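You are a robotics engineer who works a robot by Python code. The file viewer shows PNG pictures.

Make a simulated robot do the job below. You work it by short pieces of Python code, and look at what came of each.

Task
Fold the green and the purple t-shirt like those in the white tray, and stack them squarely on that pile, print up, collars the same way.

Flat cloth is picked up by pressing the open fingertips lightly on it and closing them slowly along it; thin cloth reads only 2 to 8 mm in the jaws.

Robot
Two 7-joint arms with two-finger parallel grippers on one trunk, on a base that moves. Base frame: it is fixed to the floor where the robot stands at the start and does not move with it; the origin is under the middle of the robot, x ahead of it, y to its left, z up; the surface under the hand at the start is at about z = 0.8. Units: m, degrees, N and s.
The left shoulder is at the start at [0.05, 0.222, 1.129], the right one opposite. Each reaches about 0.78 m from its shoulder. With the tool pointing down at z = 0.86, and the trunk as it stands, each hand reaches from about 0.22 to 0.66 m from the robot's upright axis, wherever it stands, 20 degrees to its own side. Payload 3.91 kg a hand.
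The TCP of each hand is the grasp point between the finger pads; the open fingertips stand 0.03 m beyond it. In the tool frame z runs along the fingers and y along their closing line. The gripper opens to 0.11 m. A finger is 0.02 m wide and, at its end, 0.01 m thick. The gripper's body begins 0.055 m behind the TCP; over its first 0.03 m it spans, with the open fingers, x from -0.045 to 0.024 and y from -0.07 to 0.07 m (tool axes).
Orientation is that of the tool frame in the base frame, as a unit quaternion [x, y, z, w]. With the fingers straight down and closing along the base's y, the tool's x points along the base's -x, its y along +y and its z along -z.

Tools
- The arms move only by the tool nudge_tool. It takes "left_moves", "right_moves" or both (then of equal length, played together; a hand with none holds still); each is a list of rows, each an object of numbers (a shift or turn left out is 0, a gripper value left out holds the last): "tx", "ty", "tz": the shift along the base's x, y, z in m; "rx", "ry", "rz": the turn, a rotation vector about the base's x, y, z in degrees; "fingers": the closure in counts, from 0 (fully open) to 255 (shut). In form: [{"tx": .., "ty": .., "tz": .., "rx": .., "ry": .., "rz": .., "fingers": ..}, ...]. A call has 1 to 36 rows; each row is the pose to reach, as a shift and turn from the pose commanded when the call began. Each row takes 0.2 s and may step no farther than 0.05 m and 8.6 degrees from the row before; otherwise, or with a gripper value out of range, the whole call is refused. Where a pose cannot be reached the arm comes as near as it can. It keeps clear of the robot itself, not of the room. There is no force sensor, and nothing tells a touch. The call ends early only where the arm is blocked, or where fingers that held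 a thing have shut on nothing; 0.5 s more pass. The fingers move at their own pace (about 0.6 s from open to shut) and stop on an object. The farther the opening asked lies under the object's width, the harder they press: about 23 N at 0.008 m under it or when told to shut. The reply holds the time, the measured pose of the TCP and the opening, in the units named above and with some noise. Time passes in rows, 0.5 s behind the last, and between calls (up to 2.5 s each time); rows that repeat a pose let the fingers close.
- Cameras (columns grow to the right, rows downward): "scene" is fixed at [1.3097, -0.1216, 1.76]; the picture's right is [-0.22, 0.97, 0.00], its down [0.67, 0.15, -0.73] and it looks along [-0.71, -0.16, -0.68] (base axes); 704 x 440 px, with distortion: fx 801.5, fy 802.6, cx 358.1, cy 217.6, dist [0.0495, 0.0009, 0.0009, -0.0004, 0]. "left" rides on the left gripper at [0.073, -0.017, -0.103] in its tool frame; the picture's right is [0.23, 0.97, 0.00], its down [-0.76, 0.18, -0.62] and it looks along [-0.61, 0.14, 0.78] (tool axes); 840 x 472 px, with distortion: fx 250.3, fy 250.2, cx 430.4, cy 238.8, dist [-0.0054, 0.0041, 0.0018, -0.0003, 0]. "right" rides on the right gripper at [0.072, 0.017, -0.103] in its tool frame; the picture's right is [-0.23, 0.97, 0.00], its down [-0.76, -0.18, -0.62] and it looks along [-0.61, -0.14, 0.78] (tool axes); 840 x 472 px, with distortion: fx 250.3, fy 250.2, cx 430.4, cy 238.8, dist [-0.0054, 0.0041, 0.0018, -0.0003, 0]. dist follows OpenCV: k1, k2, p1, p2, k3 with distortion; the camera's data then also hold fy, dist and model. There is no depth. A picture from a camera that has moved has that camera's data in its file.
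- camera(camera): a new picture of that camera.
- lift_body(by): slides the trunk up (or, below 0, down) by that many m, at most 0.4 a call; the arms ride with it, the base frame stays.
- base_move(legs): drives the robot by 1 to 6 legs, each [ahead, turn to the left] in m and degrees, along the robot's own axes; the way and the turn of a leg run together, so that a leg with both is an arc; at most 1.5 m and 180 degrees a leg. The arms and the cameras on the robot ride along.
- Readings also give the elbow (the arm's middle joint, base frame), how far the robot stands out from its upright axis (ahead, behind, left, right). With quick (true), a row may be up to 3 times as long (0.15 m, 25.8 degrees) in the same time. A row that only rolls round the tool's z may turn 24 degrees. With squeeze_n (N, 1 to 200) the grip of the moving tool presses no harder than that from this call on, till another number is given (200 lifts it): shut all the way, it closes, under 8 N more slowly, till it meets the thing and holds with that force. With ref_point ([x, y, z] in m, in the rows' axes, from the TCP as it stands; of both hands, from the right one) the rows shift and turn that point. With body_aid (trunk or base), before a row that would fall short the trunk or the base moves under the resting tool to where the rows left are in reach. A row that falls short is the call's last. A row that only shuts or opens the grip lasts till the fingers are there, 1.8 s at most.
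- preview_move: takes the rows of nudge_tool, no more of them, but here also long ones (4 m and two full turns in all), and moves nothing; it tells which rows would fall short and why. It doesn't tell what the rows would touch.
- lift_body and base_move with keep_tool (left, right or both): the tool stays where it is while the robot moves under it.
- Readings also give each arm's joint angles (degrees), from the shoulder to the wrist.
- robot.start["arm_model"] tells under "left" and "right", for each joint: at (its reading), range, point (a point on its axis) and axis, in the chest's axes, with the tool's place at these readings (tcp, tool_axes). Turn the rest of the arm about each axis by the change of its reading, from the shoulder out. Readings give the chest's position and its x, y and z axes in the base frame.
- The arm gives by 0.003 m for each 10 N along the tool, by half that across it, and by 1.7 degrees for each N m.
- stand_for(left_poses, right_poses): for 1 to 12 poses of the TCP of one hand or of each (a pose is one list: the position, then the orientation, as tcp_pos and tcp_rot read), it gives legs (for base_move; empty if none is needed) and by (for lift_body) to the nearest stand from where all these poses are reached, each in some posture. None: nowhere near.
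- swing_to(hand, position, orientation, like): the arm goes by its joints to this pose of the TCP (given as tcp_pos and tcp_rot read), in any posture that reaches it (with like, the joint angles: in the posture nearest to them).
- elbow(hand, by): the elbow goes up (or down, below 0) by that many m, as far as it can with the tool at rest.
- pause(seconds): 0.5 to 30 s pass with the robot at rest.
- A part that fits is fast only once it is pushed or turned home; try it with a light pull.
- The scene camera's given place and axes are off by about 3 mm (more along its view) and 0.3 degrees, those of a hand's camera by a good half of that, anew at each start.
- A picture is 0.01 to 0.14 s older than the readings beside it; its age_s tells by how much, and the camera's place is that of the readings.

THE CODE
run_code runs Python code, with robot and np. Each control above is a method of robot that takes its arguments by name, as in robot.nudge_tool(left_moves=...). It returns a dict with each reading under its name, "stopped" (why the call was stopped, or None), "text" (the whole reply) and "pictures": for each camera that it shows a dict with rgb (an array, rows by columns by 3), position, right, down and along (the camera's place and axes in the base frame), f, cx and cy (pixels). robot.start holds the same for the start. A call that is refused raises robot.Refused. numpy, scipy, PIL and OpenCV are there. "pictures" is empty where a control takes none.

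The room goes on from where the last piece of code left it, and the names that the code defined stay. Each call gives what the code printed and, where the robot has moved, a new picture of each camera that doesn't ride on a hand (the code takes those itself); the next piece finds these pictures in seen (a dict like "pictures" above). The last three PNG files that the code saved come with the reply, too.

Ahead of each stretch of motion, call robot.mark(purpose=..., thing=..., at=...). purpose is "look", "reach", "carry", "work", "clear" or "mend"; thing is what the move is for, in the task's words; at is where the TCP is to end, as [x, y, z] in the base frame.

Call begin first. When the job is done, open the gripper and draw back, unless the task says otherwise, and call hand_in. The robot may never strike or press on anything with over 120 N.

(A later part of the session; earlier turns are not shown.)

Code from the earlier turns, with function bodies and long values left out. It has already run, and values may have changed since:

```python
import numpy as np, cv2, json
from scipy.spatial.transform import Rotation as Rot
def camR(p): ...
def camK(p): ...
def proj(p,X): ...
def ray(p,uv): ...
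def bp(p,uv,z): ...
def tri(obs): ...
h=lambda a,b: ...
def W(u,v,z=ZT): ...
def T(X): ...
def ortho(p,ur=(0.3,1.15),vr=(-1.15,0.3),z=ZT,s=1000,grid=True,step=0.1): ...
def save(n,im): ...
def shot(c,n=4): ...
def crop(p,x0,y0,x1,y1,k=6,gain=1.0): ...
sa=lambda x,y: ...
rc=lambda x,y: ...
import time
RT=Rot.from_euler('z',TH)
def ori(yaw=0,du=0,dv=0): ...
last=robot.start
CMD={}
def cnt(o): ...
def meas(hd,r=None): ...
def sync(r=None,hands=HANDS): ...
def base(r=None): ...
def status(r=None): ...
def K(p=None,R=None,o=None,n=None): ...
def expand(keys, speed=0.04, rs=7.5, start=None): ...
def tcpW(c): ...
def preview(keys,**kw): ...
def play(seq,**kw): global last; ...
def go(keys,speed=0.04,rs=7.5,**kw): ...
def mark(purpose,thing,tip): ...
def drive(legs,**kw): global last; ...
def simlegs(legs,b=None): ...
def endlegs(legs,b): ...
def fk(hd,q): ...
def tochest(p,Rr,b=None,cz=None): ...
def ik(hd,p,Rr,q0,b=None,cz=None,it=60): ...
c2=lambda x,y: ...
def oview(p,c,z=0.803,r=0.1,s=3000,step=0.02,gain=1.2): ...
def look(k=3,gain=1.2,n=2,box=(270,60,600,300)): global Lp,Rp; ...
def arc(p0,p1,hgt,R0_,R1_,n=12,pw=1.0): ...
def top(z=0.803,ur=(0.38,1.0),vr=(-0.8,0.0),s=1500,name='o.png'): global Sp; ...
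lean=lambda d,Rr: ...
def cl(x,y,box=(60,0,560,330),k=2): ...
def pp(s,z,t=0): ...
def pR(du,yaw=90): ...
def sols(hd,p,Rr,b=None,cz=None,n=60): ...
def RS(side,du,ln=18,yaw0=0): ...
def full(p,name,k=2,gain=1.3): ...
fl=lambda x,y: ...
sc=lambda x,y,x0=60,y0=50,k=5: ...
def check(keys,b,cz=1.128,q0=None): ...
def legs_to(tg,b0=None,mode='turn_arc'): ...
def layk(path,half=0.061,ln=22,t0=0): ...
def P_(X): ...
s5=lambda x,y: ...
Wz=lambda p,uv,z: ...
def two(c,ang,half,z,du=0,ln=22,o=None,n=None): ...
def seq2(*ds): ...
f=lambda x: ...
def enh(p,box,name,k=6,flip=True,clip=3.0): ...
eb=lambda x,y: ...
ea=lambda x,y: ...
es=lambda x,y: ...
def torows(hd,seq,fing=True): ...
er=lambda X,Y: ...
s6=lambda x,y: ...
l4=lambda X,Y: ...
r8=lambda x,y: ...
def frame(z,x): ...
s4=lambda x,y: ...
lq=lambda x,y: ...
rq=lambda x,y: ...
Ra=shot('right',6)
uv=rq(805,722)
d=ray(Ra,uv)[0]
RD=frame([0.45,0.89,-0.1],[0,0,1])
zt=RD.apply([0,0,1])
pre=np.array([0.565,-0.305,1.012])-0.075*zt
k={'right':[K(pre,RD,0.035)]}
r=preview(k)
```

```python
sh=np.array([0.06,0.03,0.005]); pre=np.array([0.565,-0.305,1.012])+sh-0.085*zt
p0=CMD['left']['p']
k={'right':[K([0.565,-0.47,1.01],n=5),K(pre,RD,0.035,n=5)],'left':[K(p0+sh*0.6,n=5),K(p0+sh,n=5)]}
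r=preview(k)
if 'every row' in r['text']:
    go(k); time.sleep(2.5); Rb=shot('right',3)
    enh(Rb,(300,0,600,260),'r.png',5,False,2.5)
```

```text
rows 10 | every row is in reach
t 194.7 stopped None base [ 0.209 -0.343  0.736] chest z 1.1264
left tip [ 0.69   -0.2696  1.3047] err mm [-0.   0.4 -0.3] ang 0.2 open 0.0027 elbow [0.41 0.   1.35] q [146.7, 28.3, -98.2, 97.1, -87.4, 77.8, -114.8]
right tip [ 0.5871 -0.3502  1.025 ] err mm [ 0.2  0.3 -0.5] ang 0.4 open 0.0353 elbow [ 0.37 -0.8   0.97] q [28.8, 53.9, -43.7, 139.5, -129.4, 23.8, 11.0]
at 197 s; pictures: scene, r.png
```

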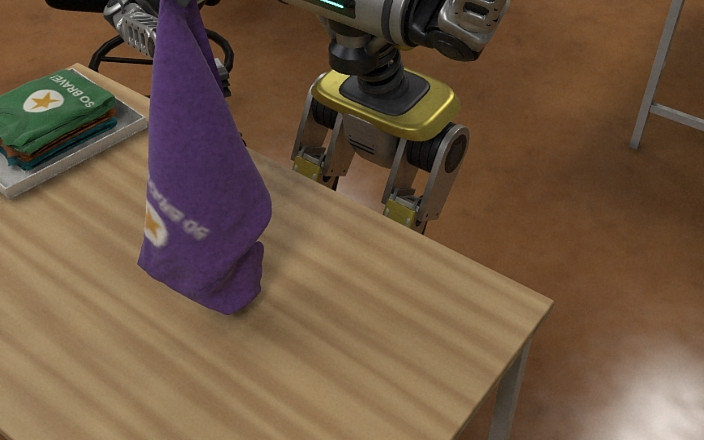

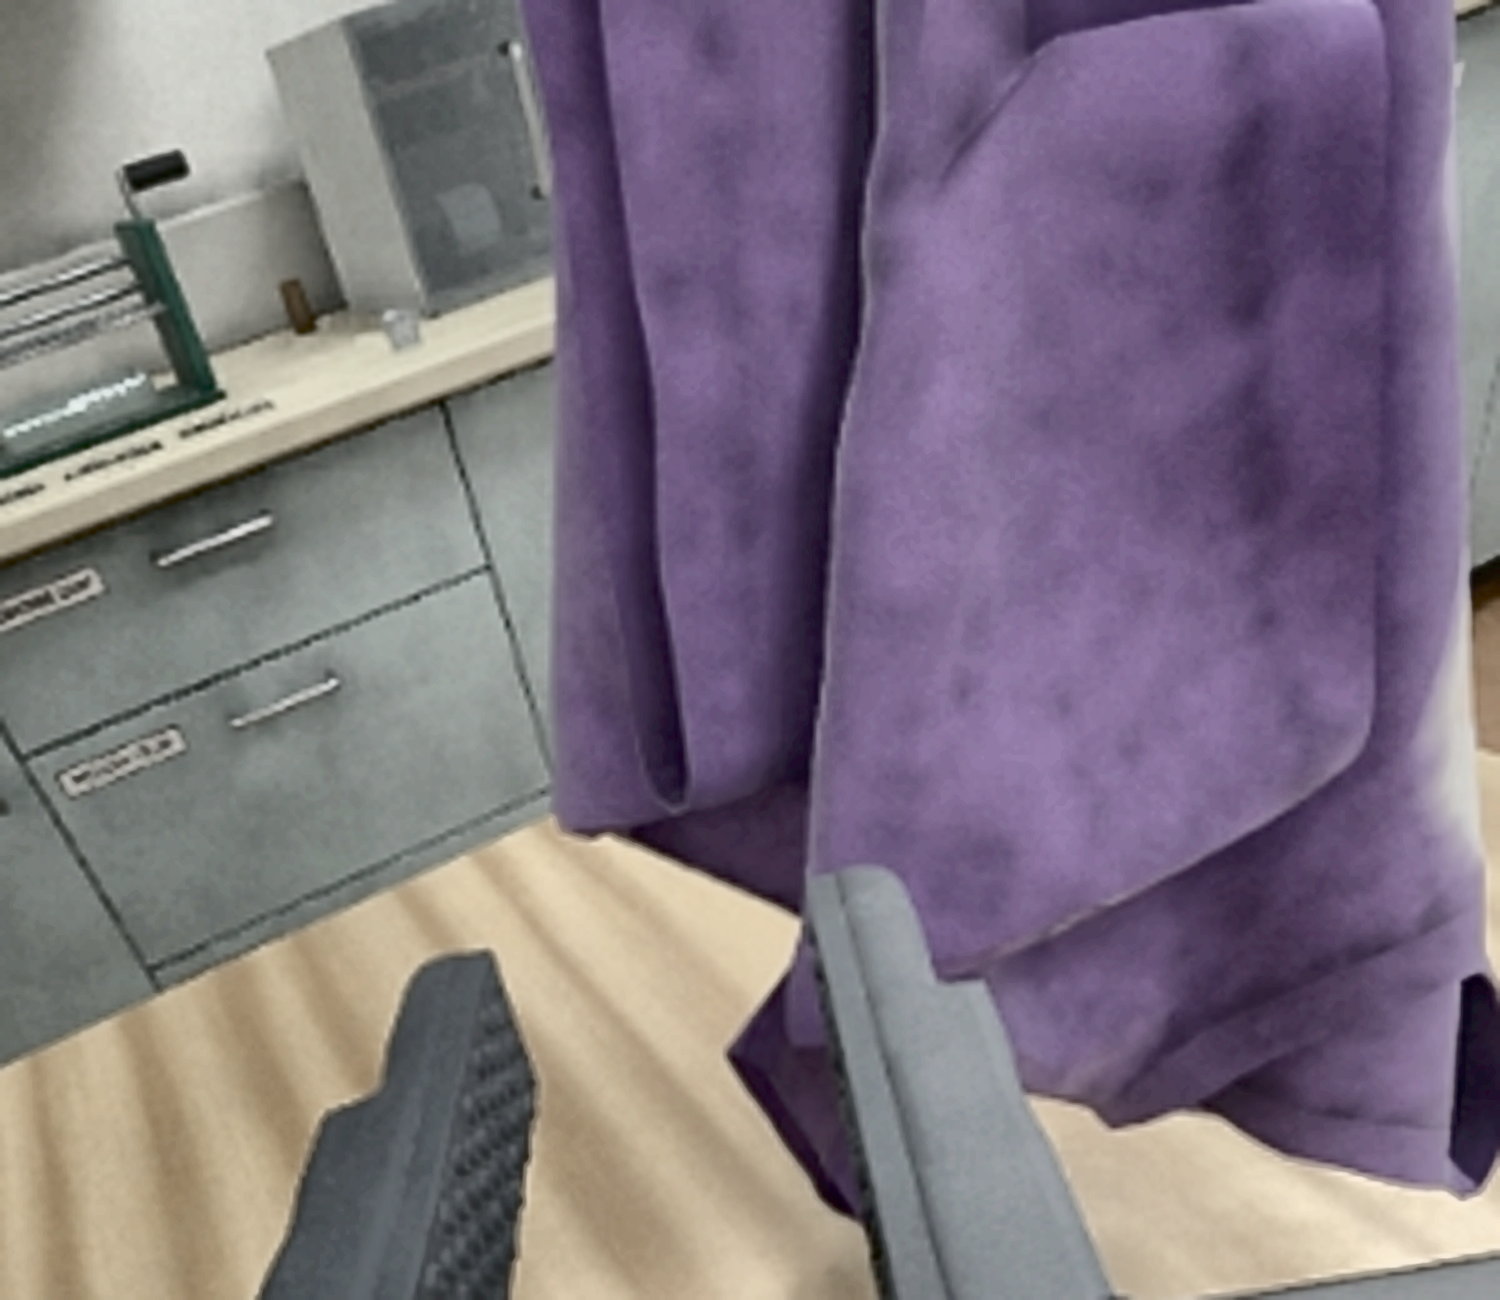

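```python
time.sleep(2); Rb2=shot('right',3)
Ras=dict(Ra); Ras['position']=Ra['position']+RT.apply(sh)
a6=lambda x,y:(340+(x+.5)/6-.5,(y+.5)/6-.5); b5=lambda x,y:(300+(x+.5)/5-.5,(y+.5)/5-.5)
for n,o in {'corner':[(Ras,a6(428,358)),(Rb,b5(675,808))],'root':[(Ras,a6(352,408)),(Rb,b5(560,828))],'sleevecorner':[(Ras,a6(540,590)),(Rb,b5(792,1045))],'cuff':[(Ras,a6(1025,315)),(Rb,b5(1365,745))]}.items():
    X,e=tri(o); print(n,T(X).round(4),np.round(e,4),'tool',RD.inv().apply(T(X)-CMD['right']['p']).round(3), round(np.linalg.norm(T(X)-CMD['left']['p']),3))
save('r.png',np.hstack([enh(Rb,(390,60,510,200),None,5,False,2),enh(Rb2,(390,60,510,200),None,5,False,2)]))
```

```text
corner [ 0.6199 -0.2921  1.014 ] [0.0007 0.0007] tool [-0.005  0.003  0.068] 0.3
root [ 0.6154 -0.2392  0.9917] [0. 0.] tool [-0.022 -0.025  0.115] 0.324
sleevecorner [ 0.6243 -0.3122  0.9742] [0.002 0.002] tool [-0.046  0.016  0.056] 0.34
cuff [ 0.7205 -0.3402  0.998 ] [0.0009 0.0009] tool [-0.02   0.115  0.072] 0.316
at 198 s; pictures: r.png
```

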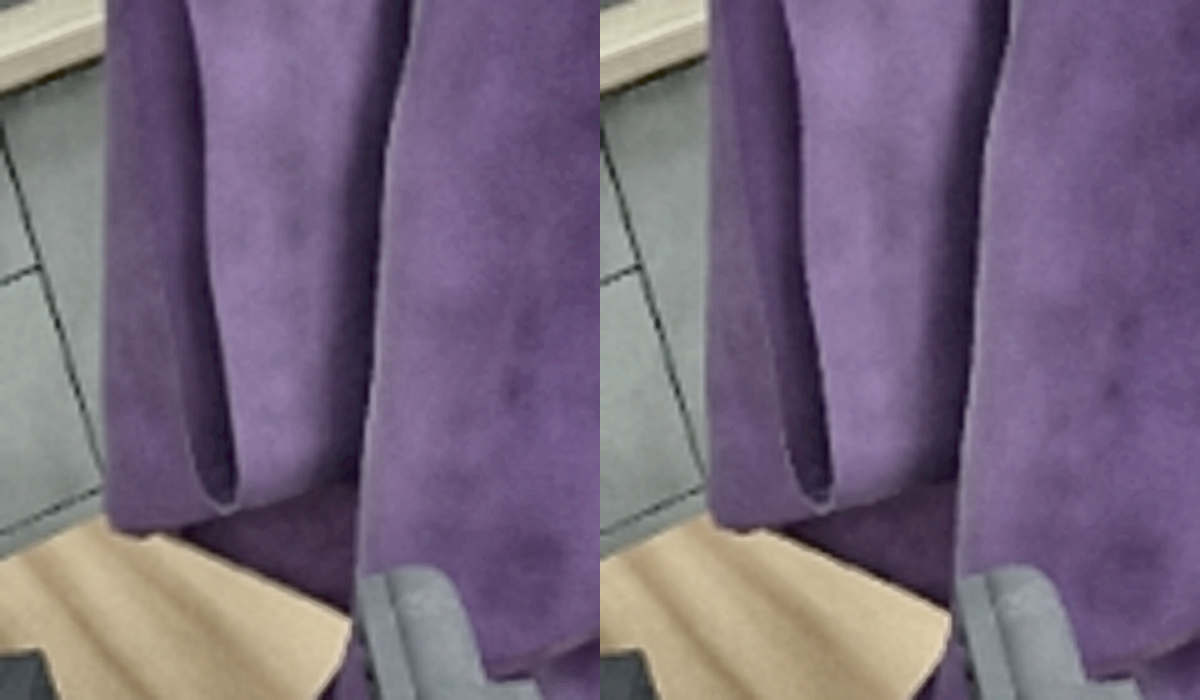

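```python
g=CMD['right']['p']+RD.apply([0.001,0.003,0.094]); g1=CMD['right']['p']+RD.apply([0.001,0.002,0.05])
k={'right':[K(g1,o=0.024,n=2),K(g,n=4),K(o=0.008,n=2),K(o=0.0,n=1)]}
r=preview(k)
if 'every row' in r['text']:
    go(k); Rp=shot('right',4); enh(Rp,(300,0,600,260),'r.png',5,False,2.5)
```

```text
rows 9 | every row is in reach
t 200.0 stopped None base [ 0.209 -0.343  0.736] chest z 1.1261
left tip [ 0.6897 -0.2699  1.305 ] err mm [-0.3  0.1  0. ] ang 0.2 open 0.0027 elbow [0.41 0.   1.35] q [146.7, 28.2, -98.1, 97.0, -87.4, 77.9, -114.9]
right tip [ 0.632  -0.2674  1.0168] err mm [ 0.2  0.9 -0.3] ang 0.4 open 0.0 elbow [ 0.43 -0.7   0.92] q [36.0, 31.3, -50.2, 125.8, -138.8, 33.1, 10.9]
at 200 s; pictures: scene, r.png
```

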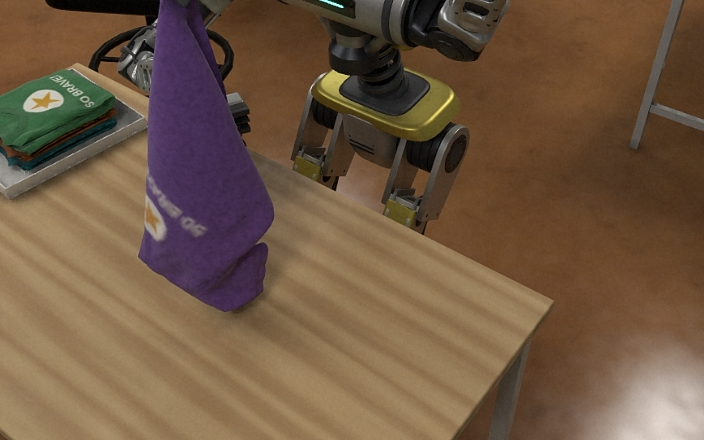

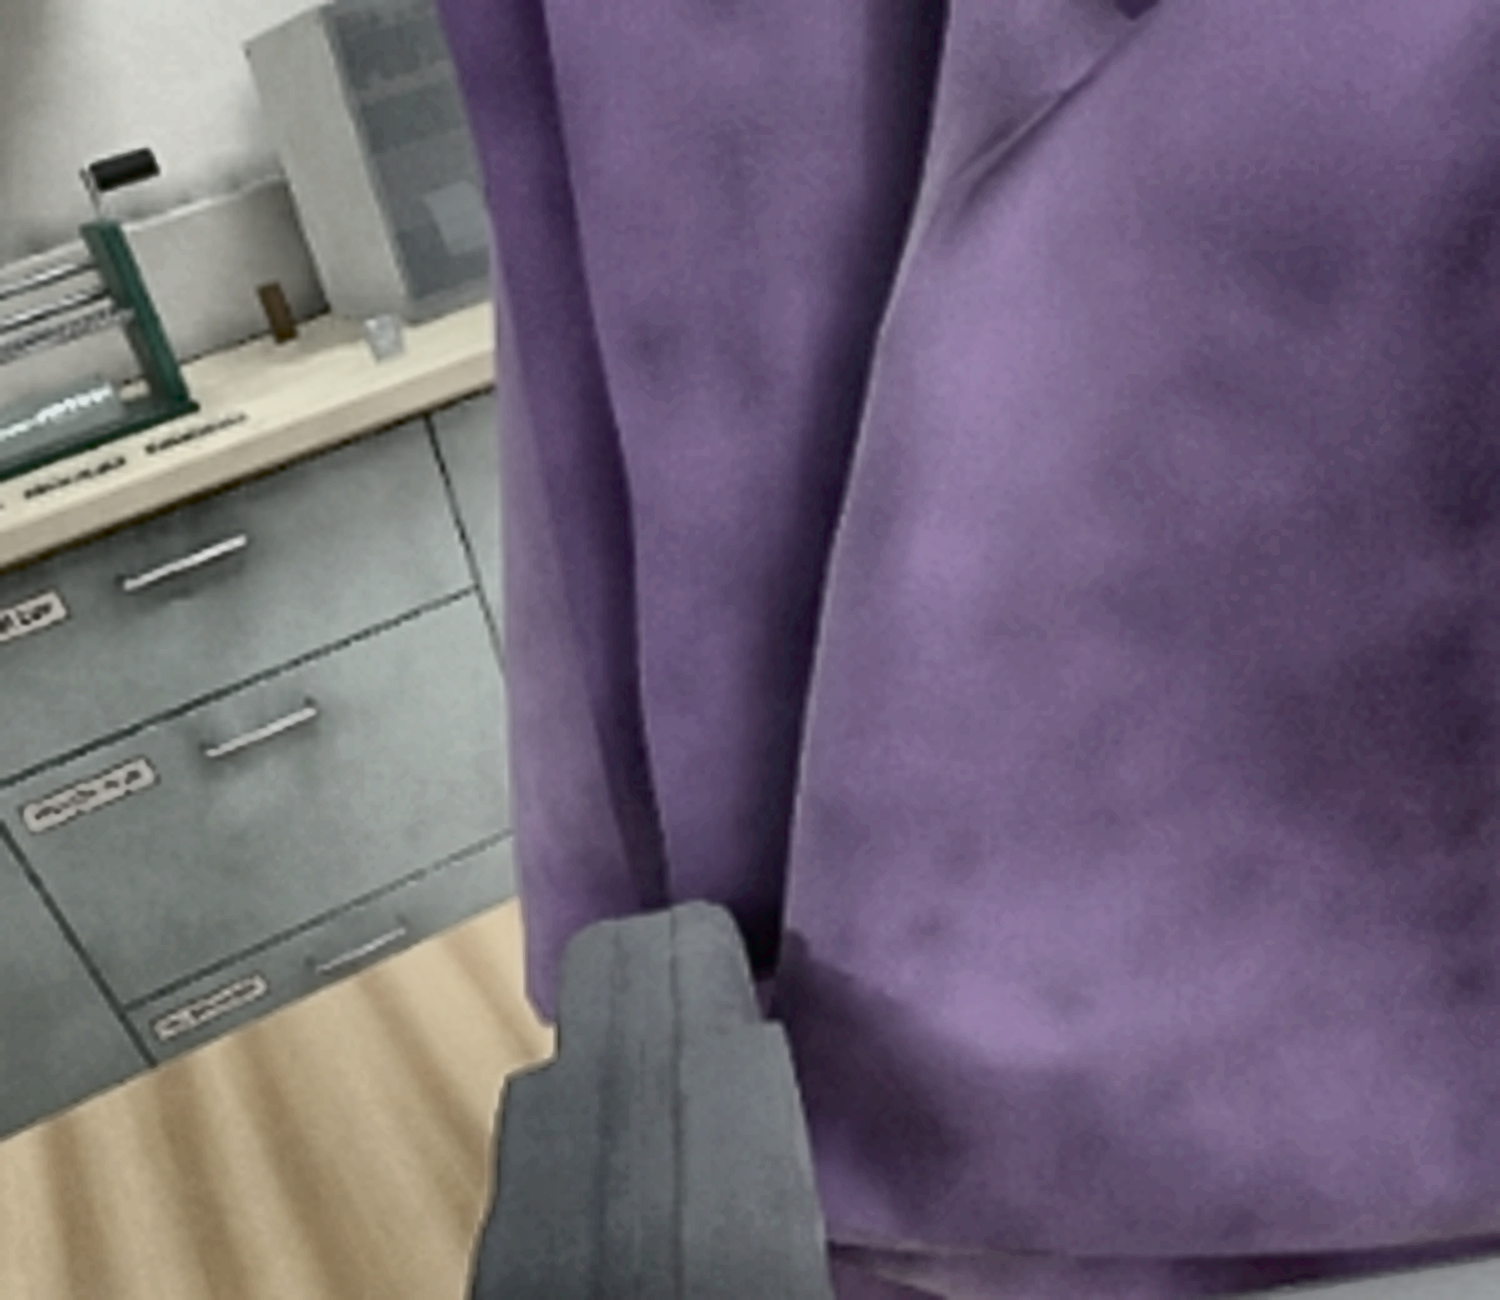

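```python
Rc=Rp
for n,o in {'root':[(Rc,b5(535,1020)),(Rb,b5(560,828))],'kink':[(Rc,b5(633,500)),(Rb,b5(657,420))],'spot':[(Rc,b5(655,345)),(Rb,b5(685,275))],'spot2':[(Rc,b5(925,925)),(Rb,b5(965,690))],'pit':[(Rc,b5(945,205)),(Rb,b5(945,185))]}.items():
    X,e=tri(o); print(n,T(X).round(4),np.round(e,4),'tool',RD.inv().apply(T(X)-CMD['right']['p']).round(3))
d=ray(Rb,b5(675,808))[0]
for t in np.arange(0.22,0.31,0.01):
    X=Rb['position']+d*t; uv=proj(Rc,X); print(round(t,2),T(X).round(3),round(np.linalg.norm(T(X)-CMD['left']['p']),3),RD.inv().apply(T(X)-CMD['right']['p']).round(3),((uv[0]-300+.5)*5).round(),((uv[1]+.5)*5).round())
```

```text
root [ 0.636  -0.1756  0.958 ] [0.0014 0.0014] tool [-0.05  -0.038  0.09 ]
kink [ 0.6903 -0.1622  1.037 ] [0.0011 0.0011] tool [0.032 0.004 0.118]
spot [ 0.6434 -0.2794  1.081 ] [0.0011 0.0011] tool [ 0.063  0.015 -0.011]
spot2 [ 0.6729 -0.2825  1.0107] [0.0102 0.0102] tool [-0.006  0.043  0.007]
pit [ 0.7509 -0.1854  1.0653] [0.0072 0.0072] tool [0.061 0.069 0.122]
0.22 [ 0.621 -0.289  1.012] 0.302 [-0.008 -0.001 -0.022] 665.0 1154.0
0.23 [ 0.624 -0.28   1.007] 0.305 [-0.011 -0.001 -0.013] 666.0 1131.0
0.24 [ 0.628 -0.272  1.003] 0.309 [-0.015 -0.002 -0.004] 666.0 1111.0
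0.25 [ 0.631 -0.264  0.998] 0.313 [-0.019 -0.003  0.006] 667.0 1094.0
0.26 [ 0.635 -0.256  0.994] 0.317 [-0.022 -0.003  0.015] 667.0 1078.0
0.27 [ 0.638 -0.247  0.989] 0.321 [-0.026 -0.004  0.024] 668.0 1064.0
0.28 [ 0.641 -0.239  0.985] 0.326 [-0.029 -0.005  0.033] 668.0 1052.0
0.29 [ 0.645 -0.231  0.98 ] 0.33 [-0.033 -0.005  0.043] 668.0 1040.0
0.3 [ 0.648 -0.223  0.976] 0.335 [-0.037 -0.006  0.052] 669.0 1030.0
at 200 s; pictures: none, as the robot has not moved
```

```python
mark('mend','purple t-shirt',[0.64,-0.25,0.995])
p0=CMD['right']['p']
k={'right':[K(p0+RD.apply([-0.003,-0.008,-0.02]),o=0.03,n=2),K(p0+RD.apply([-0.006,-0.035,-0.04]),o=0.06,n=2)]}
go(k); time.sleep(2.5); Rc=shot('right',4); enh(Rc,(300,0,600,260),'r.png',5,False,2.5)
```

```text
t 201.7 stopped None base [ 0.209 -0.343  0.736] chest z 1.1261
left tip [ 0.6898 -0.2698  1.3049] err mm [-0.2  0.2 -0.1] ang 0.2 open 0.0027 elbow [0.41 0.   1.35] q [146.7, 28.2, -98.1, 97.0, -87.4, 77.9, -114.9]
right tip [ 0.5825 -0.2888  1.0153] err mm [ 0.2 -0.3  0.2] ang 0.3 open 0.0602 elbow [ 0.39 -0.73  0.91] q [27.1, 35.7, -46.8, 137.1, -143.9, 36.0, 13.6]
at 203 s; pictures: scene, r.png
```

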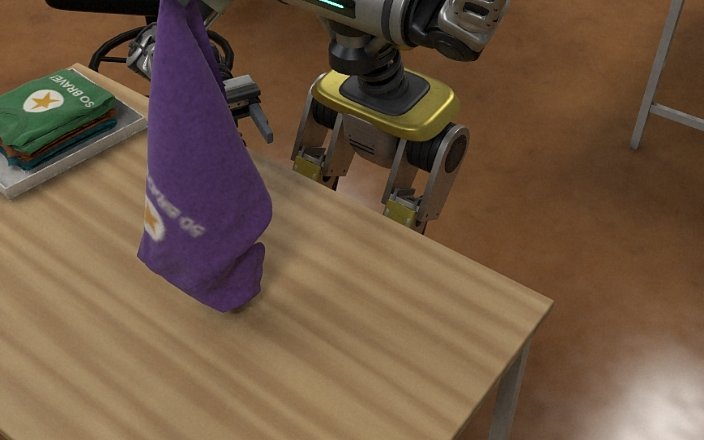

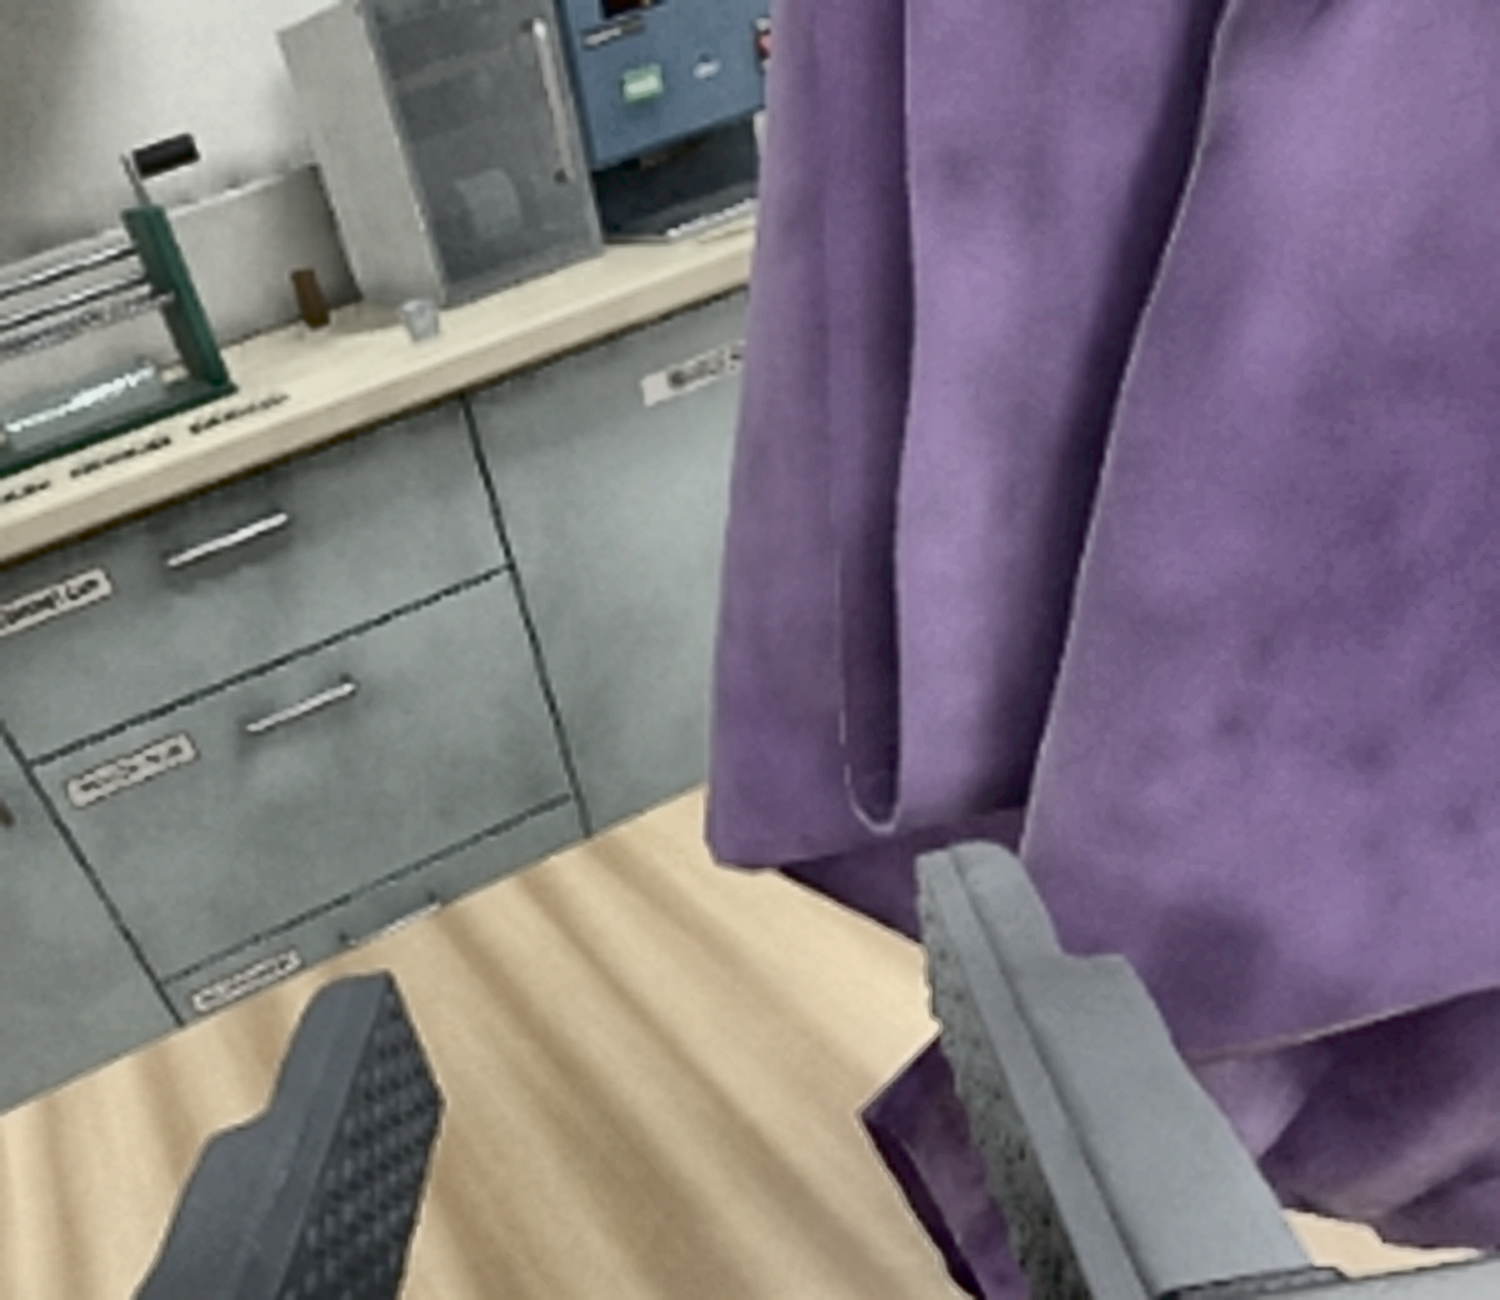

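```python
for n,o in {'corner':[(Rc,b5(880,833)),(Rb,b5(675,808))],'root':[(Rc,b5(718,862)),(Rb,b5(560,828))],'sleevefar':[(Rc,b5(860,1113)),(Rb,b5(727,1053))],'spot2':[(Rc,b5(1228,722)),(Rb,b5(965,690))],'spot':[(Rc,b5(960,165)),(Rb,b5(685,275))],'handle':[(Rc,b5(352,688)),(Rb,b5(337,683))]}.items():
    X,e=tri(o); print(n,T(X).round(4),np.round(e,4),'tool',RD.inv().apply(T(X)-CMD['right']['p']).round(3),round(np.linalg.norm(T(X)-CMD['left']['p']),3))
```

```text
corner [ 0.6339 -0.2596  0.9985] [0.0028 0.0028] tool [-0.012  0.033  0.05 ] 0.312
root [ 0.6189 -0.2316  0.9898] [0.0022 0.0022] tool [-0.018  0.007  0.07 ] 0.325
sleevefar [ 0.6603 -0.1929  0.8801] [0.0019 0.0019] tool [-0.122  0.026  0.133] 0.433
spot2 [ 0.6955 -0.2688  0.9969] [0.0001 0.0001] tool [-0.011  0.092  0.07 ] 0.308
spot [ 0.6528 -0.263   1.078 ] [0.0004 0.0004] tool [0.068 0.051 0.048] 0.23
handle [0.8084 1.1164 0.5887] [0.0008 0.0008] tool [-0.289 -0.432  1.392] 1.565
at 203 s; pictures: none, as the robot has not moved
```

```python
p0=CMD['right']['p']
k={'right':[K(p0+RD.apply([-0.005,0.030,0.022]),o=0.026,n=3),K(p0+RD.apply([-0.006,0.032,0.078]),n=4)]}
r=preview(k)
if 'every row' in r['text']:
    go(k); Rp=shot('right',4); enh(Rp,(360,80,520,260),'r.png',7,False,2.5)
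```

```text
rows 7 | every row is in reach
t 205.0 stopped None base [ 0.209 -0.343  0.736] chest z 1.1263
left tip [ 0.6897 -0.2701  1.305 ] err mm [-0.3 -0.1  0. ] ang 0.3 open 0.0027 elbow [0.41 0.   1.35] q [146.7, 28.2, -98.1, 97.0, -87.4, 77.8, -114.8]
right tip [ 0.6458 -0.2336  1.0014] err mm [ 0.2  0.7 -0. ] ang 0.4 open 0.0262 elbow [ 0.44 -0.67  0.91] q [36.1, 24.0, -52.4, 118.9, -142.0, 32.7, 8.9]
at 205 s; pictures: scene, r.png
```

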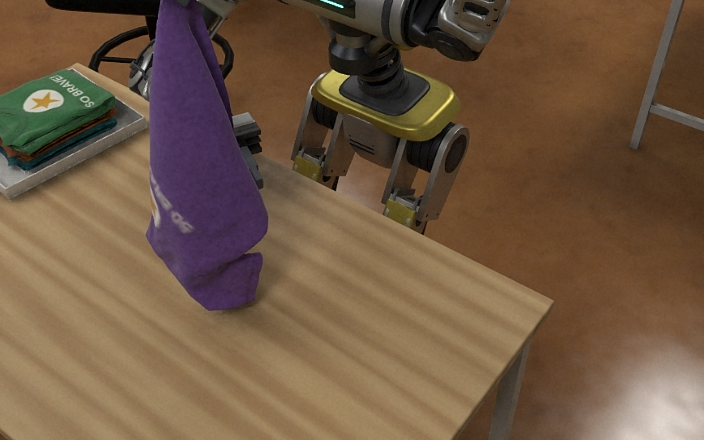

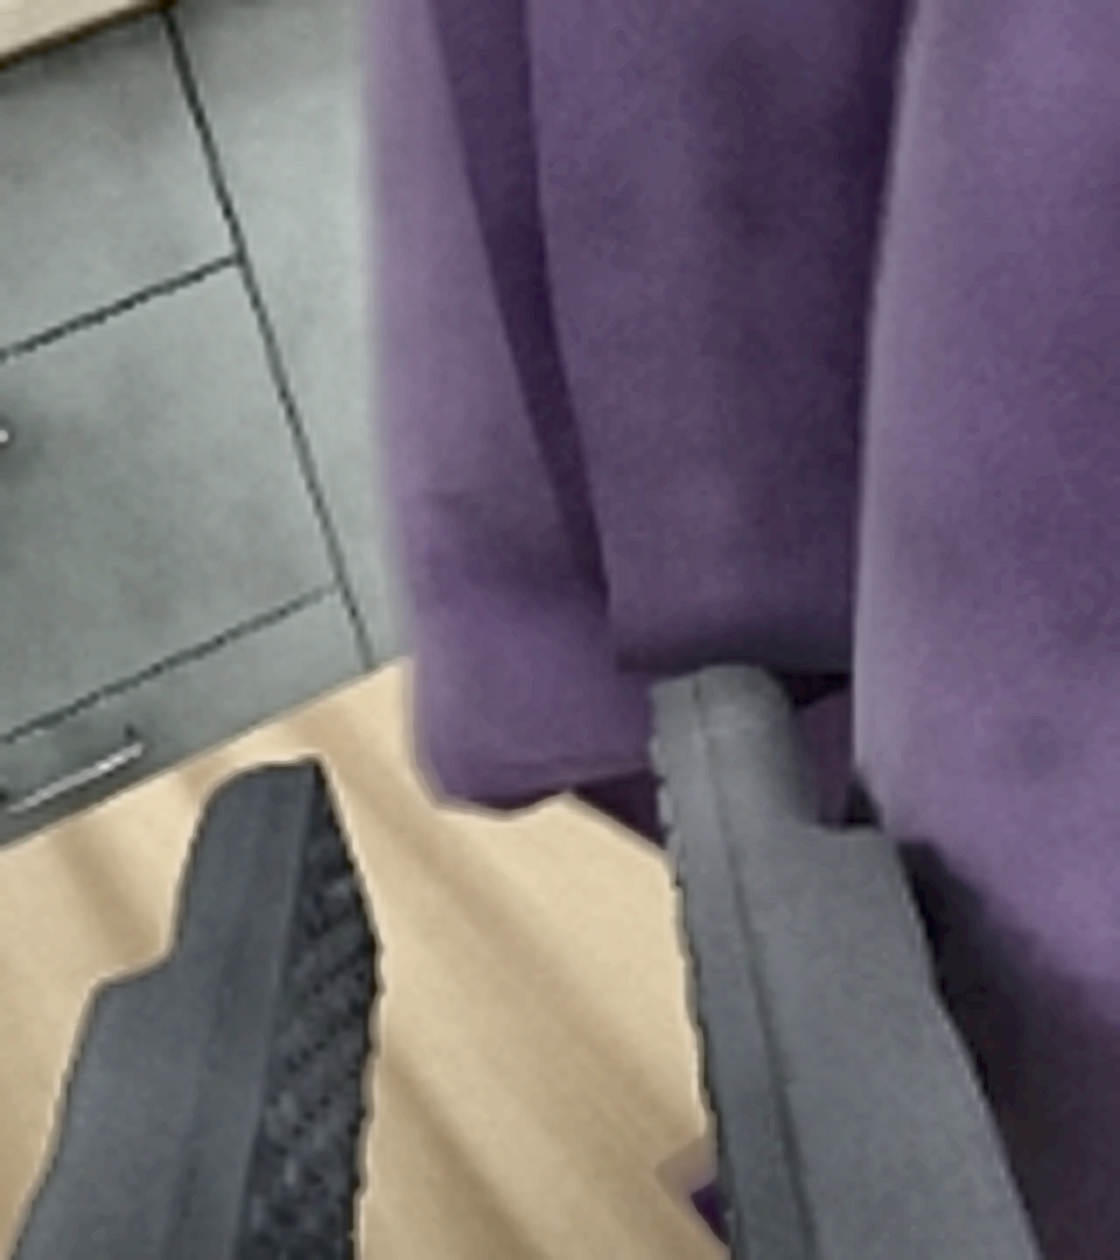

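```python
for p,a,b in ((Rb,b5(675,808),b5(795,783)),(Rc,b5(880,833),b5(1020,808))):
    A=T(bp(p,a,0.9985))
    for z in (0.9985,0.992,0.985):
        B=T(bp(p,b,z)); d=B-A; print(z,A.round(3),B.round(3),round(np.degrees(np.arctan2(d[1],d[0]))),round(np.linalg.norm(B-CMD['left']['p']),3))
```

```text
0.9985 [ 0.631 -0.265  0.998] [ 0.651 -0.275  0.998] -28 0.309
0.992 [ 0.631 -0.265  0.998] [ 0.657 -0.264  0.992] 1 0.315
0.985 [ 0.631 -0.265  0.998] [ 0.664 -0.252  0.985] 21 0.322
0.9985 [ 0.637 -0.256  0.998] [ 0.656 -0.266  0.998] -31 0.308
0.992 [ 0.637 -0.256  0.998] [ 0.663 -0.257  0.992] -4 0.314
0.985 [ 0.637 -0.256  0.998] [ 0.671 -0.248  0.985] 13 0.321
at 205 s; pictures: none, as the robot has not moved
```

```python
for az in (12,20,28):
    RE=frame([np.cos(np.radians(az)),np.sin(np.radians(az)),-0.15],[0,0,1]); ze=RE.apply([0,0,1])
    C2=np.array([0.634,-0.260,0.9985])
    k={'right':[K(CMD['right']['p']-0.06*zt+[-0.005,0,0.003],n=3),K(C2-0.04*ze+[0,0,0.006],RE,0.024),K(C2+0.028*ze+[0,0,0.006])]}
    print(az); r=preview(k)
    q=last['right_joint angles']
    for s in expand(k)['right']: q,e=ik('right',s['p'],s['R'],q)
    print(q.round(0),e,fk('right',q)[2][3].round(2))
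```

```text
12
rows 12 | right hand would fall short: row 6, 7, 8, 9, 10, 11, 12 (row 6: the arm would meet the robot's body; short by 0.006 m and 6.0 degrees; another posture of the arm reaches the last pose; with body_aid the robot looks for a place from which the rows are in reach)
[ -21.  -21.  -27.  122. -162.   19.  -44.] 0.12012220383336625 [-0.03 -0.11 -0.26]
20
rows 11 | right hand would fall short: row 6, 7, 8, 9, 10, 11 (row 6: the arm would meet the robot's body; short by 0.006 m and 5.0 degrees; another posture of the arm reaches the last pose; with body_aid the robot looks for a place from which the rows are in reach)
[ -15.  -21.  -25.  123. -162.   31.  -40.] 0.09605660650981854 [-0.   -0.11 -0.27]
28
rows 10 | right hand would fall short: row 6, 7, 8, 9, 10 (row 6: the arm would meet the robot's body; short by 0.005 m and 5.0 degrees; another posture of the arm reaches the last pose; with body_aid the robot looks for a place from which the rows are in reach)
[  -9.  -21.  -24.  124. -162.   42.  -37.] 0.07026624263270449 [ 0.02 -0.11 -0.27]
at 208 s; pictures: scene
```

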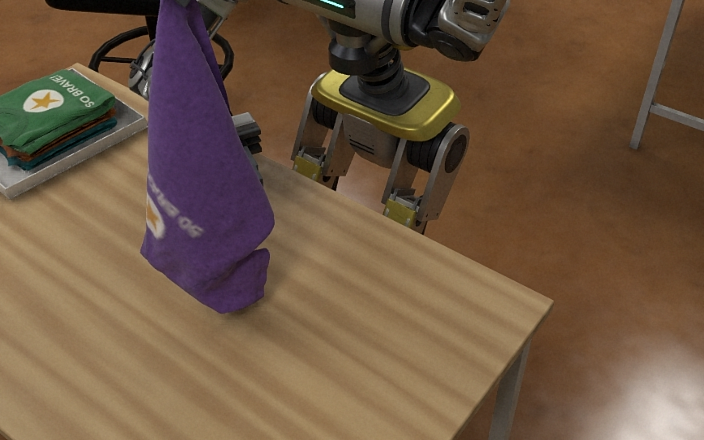

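```python
RLn=Rot.from_euler('z',50,degrees=True)*ori(yaw=-5,du=50,dv=-5)
pr=np.array([0.65,-0.255,1.012])-0.085*zt+RD.apply([0,0.018,0])
k={'right':[K(CMD['right']['p']-0.08*zt+[0,0,0.003],o=0.05,n=3),K(pr,n=9)],'left':[K(n=3),K([0.69,-0.215,1.308],RLn,n=9)]}
r=preview(k)
if 'every row' in r['text']:
    go(k); time.sleep(3); robot.camera(camera='right'); time.sleep(3); Ra=shot('right',3); enh(Ra,(300,0,600,260),'r.png',5,False,2.5)
```

```text
rows 12 | every row is in reach
t 211.1 stopped None base [ 0.209 -0.343  0.736] chest z 1.1266
left tip [ 0.6899 -0.2146  1.3085] err mm [-0.1  0.4  0.5] ang 0.3 open 0.0027 elbow [ 0.41 -0.1   1.38] q [149.7, 7.3, -111.1, 72.5, -82.9, 106.2, -89.3]
right tip [ 0.6284 -0.3382  1.0207] err mm [0.5 0.4 0.2] ang 0.3 open 0.0503 elbow [ 0.4  -0.78  0.97] q [36.8, 49.5, -49.2, 130.5, -123.5, 22.7, 5.9]
at 214 s; pictures: scene, r.png
```

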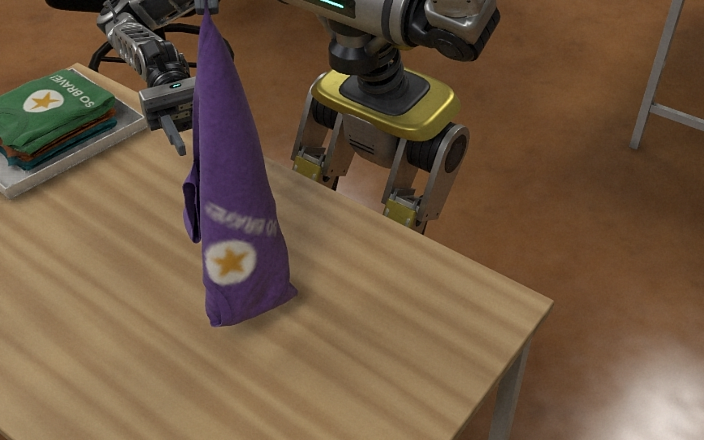

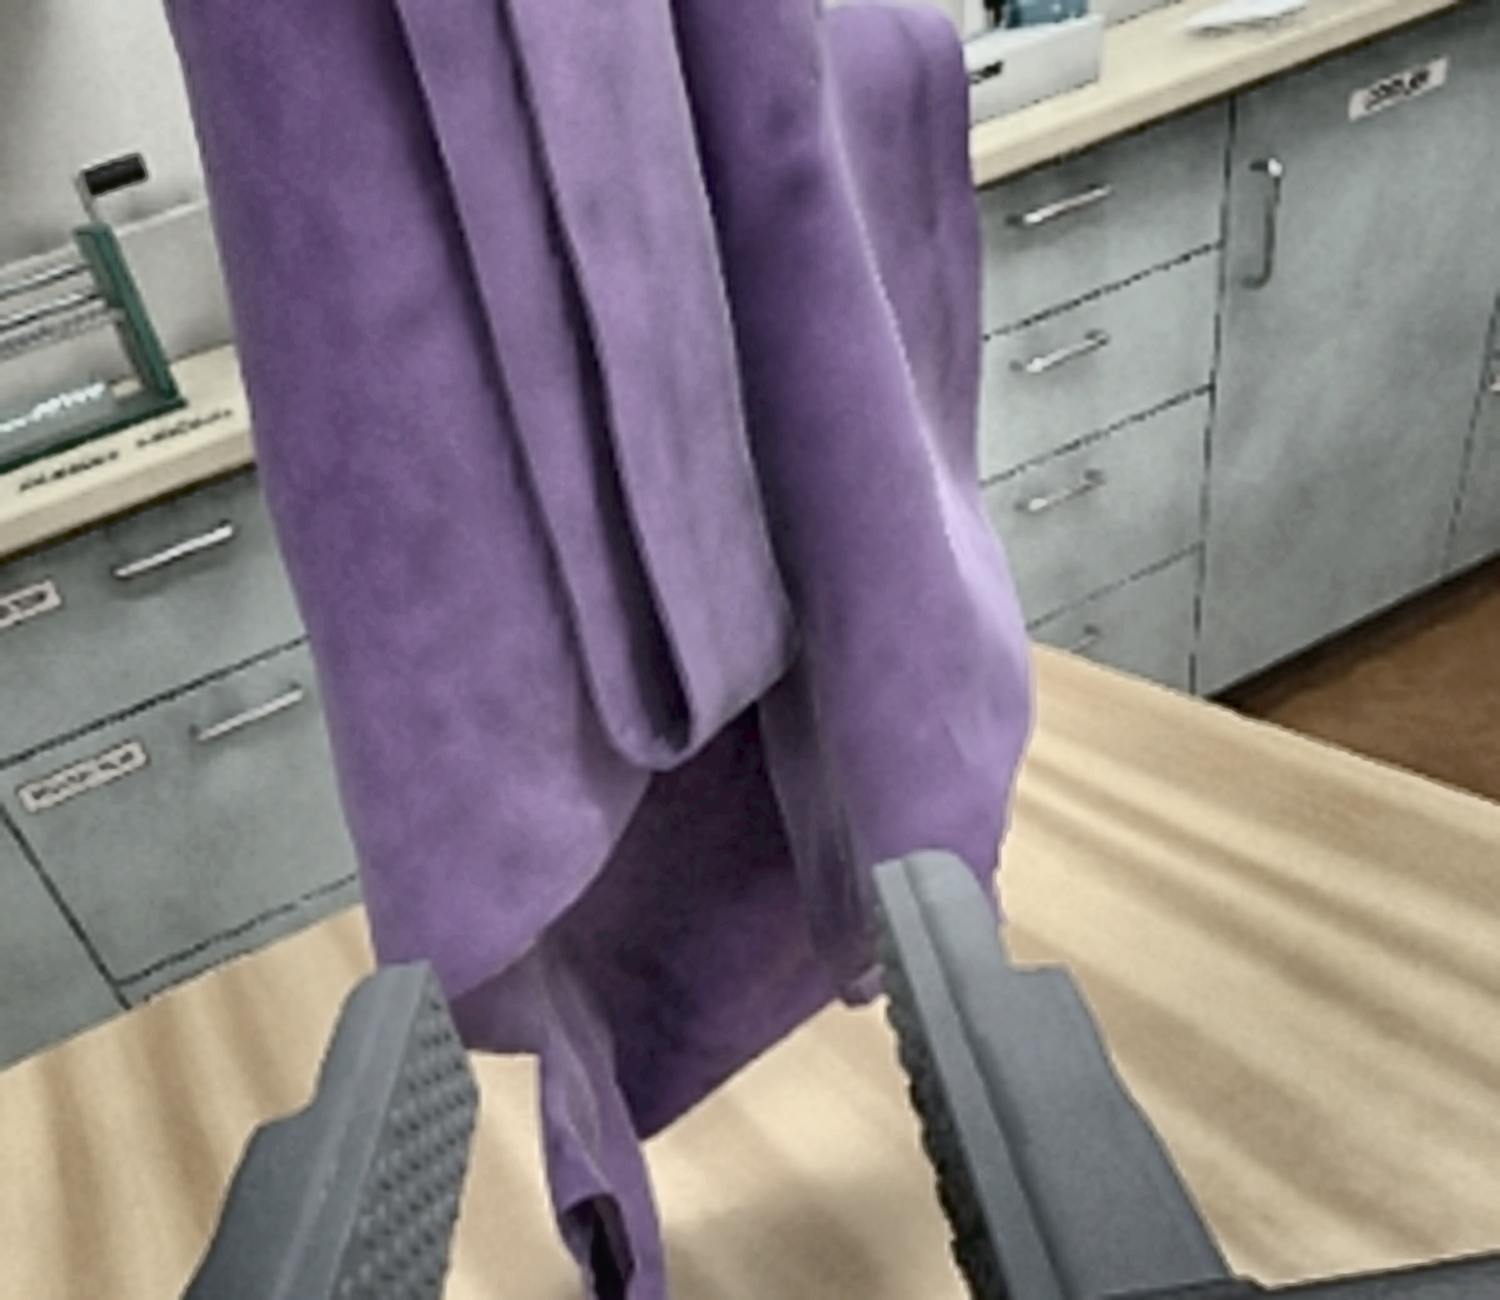

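```python
d=ray(Ra,b5(655,768))[0]
for t in np.arange(0.19,0.31,0.02):
    X=T(Ra['position']+d*t); print(round(t,2),X.round(3),round(np.linalg.norm(X-CMD['left']['p']),3),RD.inv().apply(X-CMD['right']['p']).round(3))
Rt=shot('right',1); save('r.png',np.hstack([enh(Ra,(380,60,500,200),None,5,False,2),enh(Rt,(380,60,500,200),None,5,False,2)]))
```

```text
0.19 [ 0.652 -0.299  1.026] 0.297 [0.01  0.003 0.046]
0.21 [ 0.658 -0.282  1.018] 0.3 [0.004 0.002 0.065]
0.23 [ 0.665 -0.265  1.009] 0.304 [-0.003  0.     0.083]
0.25 [ 0.672 -0.248  1.001] 0.31 [-0.01  -0.001  0.102]
0.27 [ 0.679 -0.231  0.992] 0.317 [-0.016 -0.003  0.121]
0.29 [ 0.686 -0.215  0.984] 0.324 [-0.023 -0.004  0.14 ]
at 214 s; pictures: r.png
```

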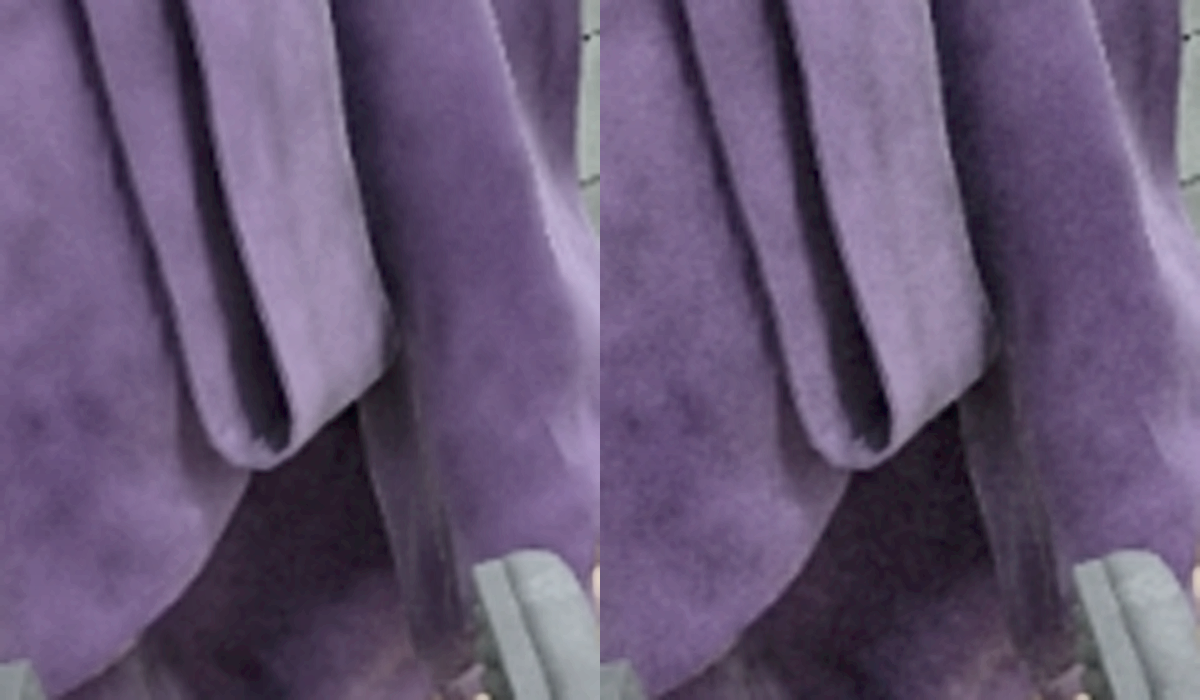

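```python
RE=Rot.from_euler('z',-8,degrees=True)*RD
k={'right':[K(CMD['right']['p']+RD.apply([0.0,-0.014,0.055]),RE,o=0.032,n=4)]}
r=preview(k)
if 'every row' in r['text']:
    go(k); Rb=shot('right',4); enh(Rb,(300,0,600,260),'r.png',5,False,2.5)
```

```text
rows 4 | every row is in reach
t 215.4 stopped None base [ 0.209 -0.343  0.736] chest z 1.1262
left tip [ 0.6898 -0.2155  1.3081] err mm [-0.2 -0.5  0.1] ang 0.4 open 0.0027 elbow [ 0.41 -0.1   1.38] q [149.7, 7.3, -111.0, 72.6, -82.9, 106.2, -89.3]
right tip [ 0.6407 -0.2831  1.0155] err mm [0.6 0.3 0.5] ang 0.2 open 0.0322 elbow [ 0.41 -0.69  0.9 ] q [29.1, 28.0, -45.4, 129.3, -152.2, 39.7, 17.3]
at 216 s; pictures: scene, r.png
```

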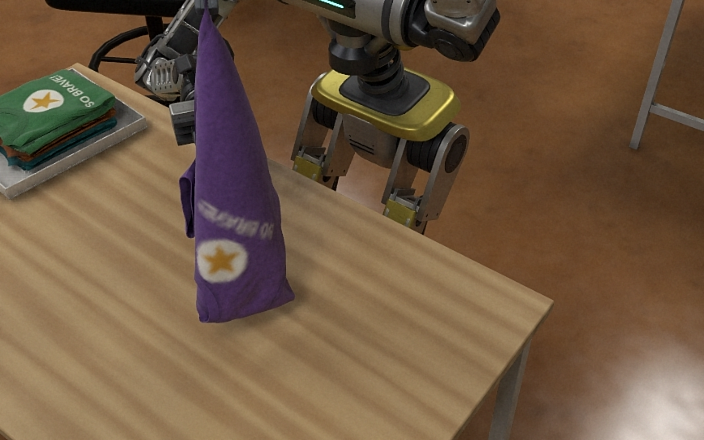

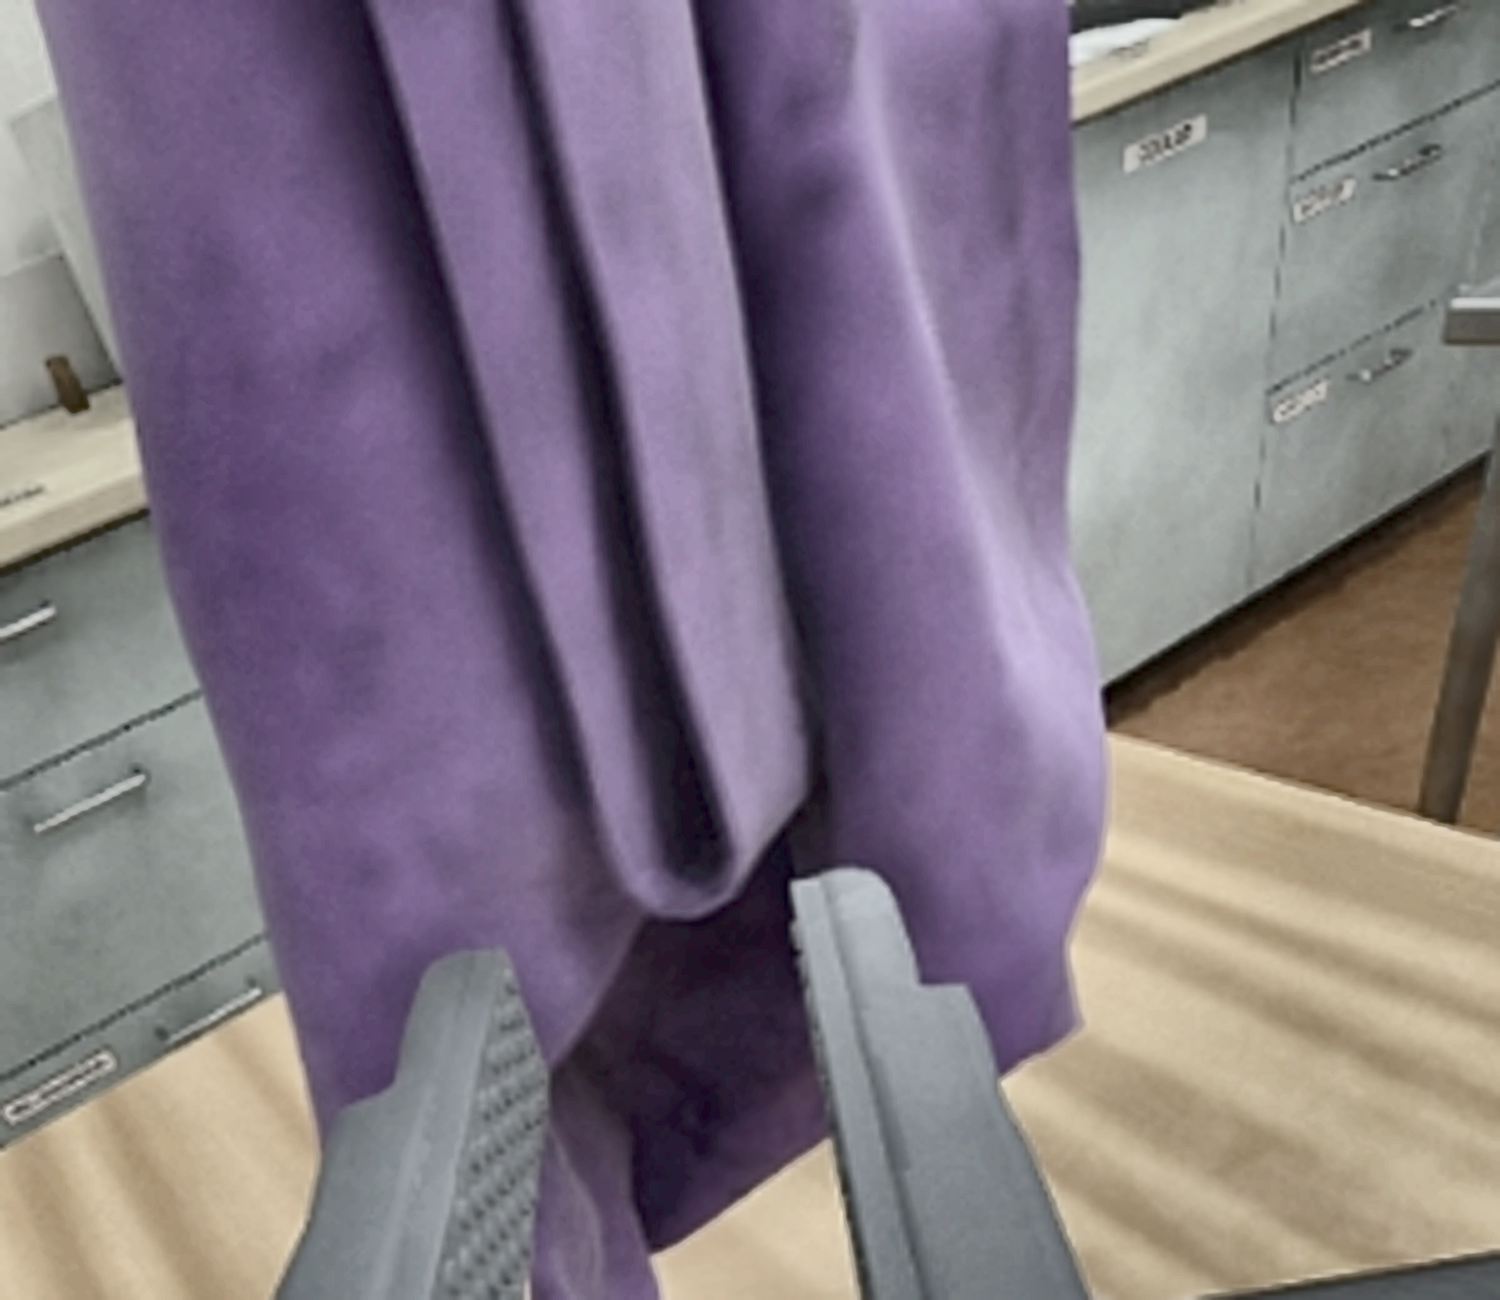

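```python
time.sleep(2); Rb=shot('right',3); enh(Rb,(300,0,600,260),'r.png',5,False,2.5)
```

```text
at 217 s; pictures: r.png
```

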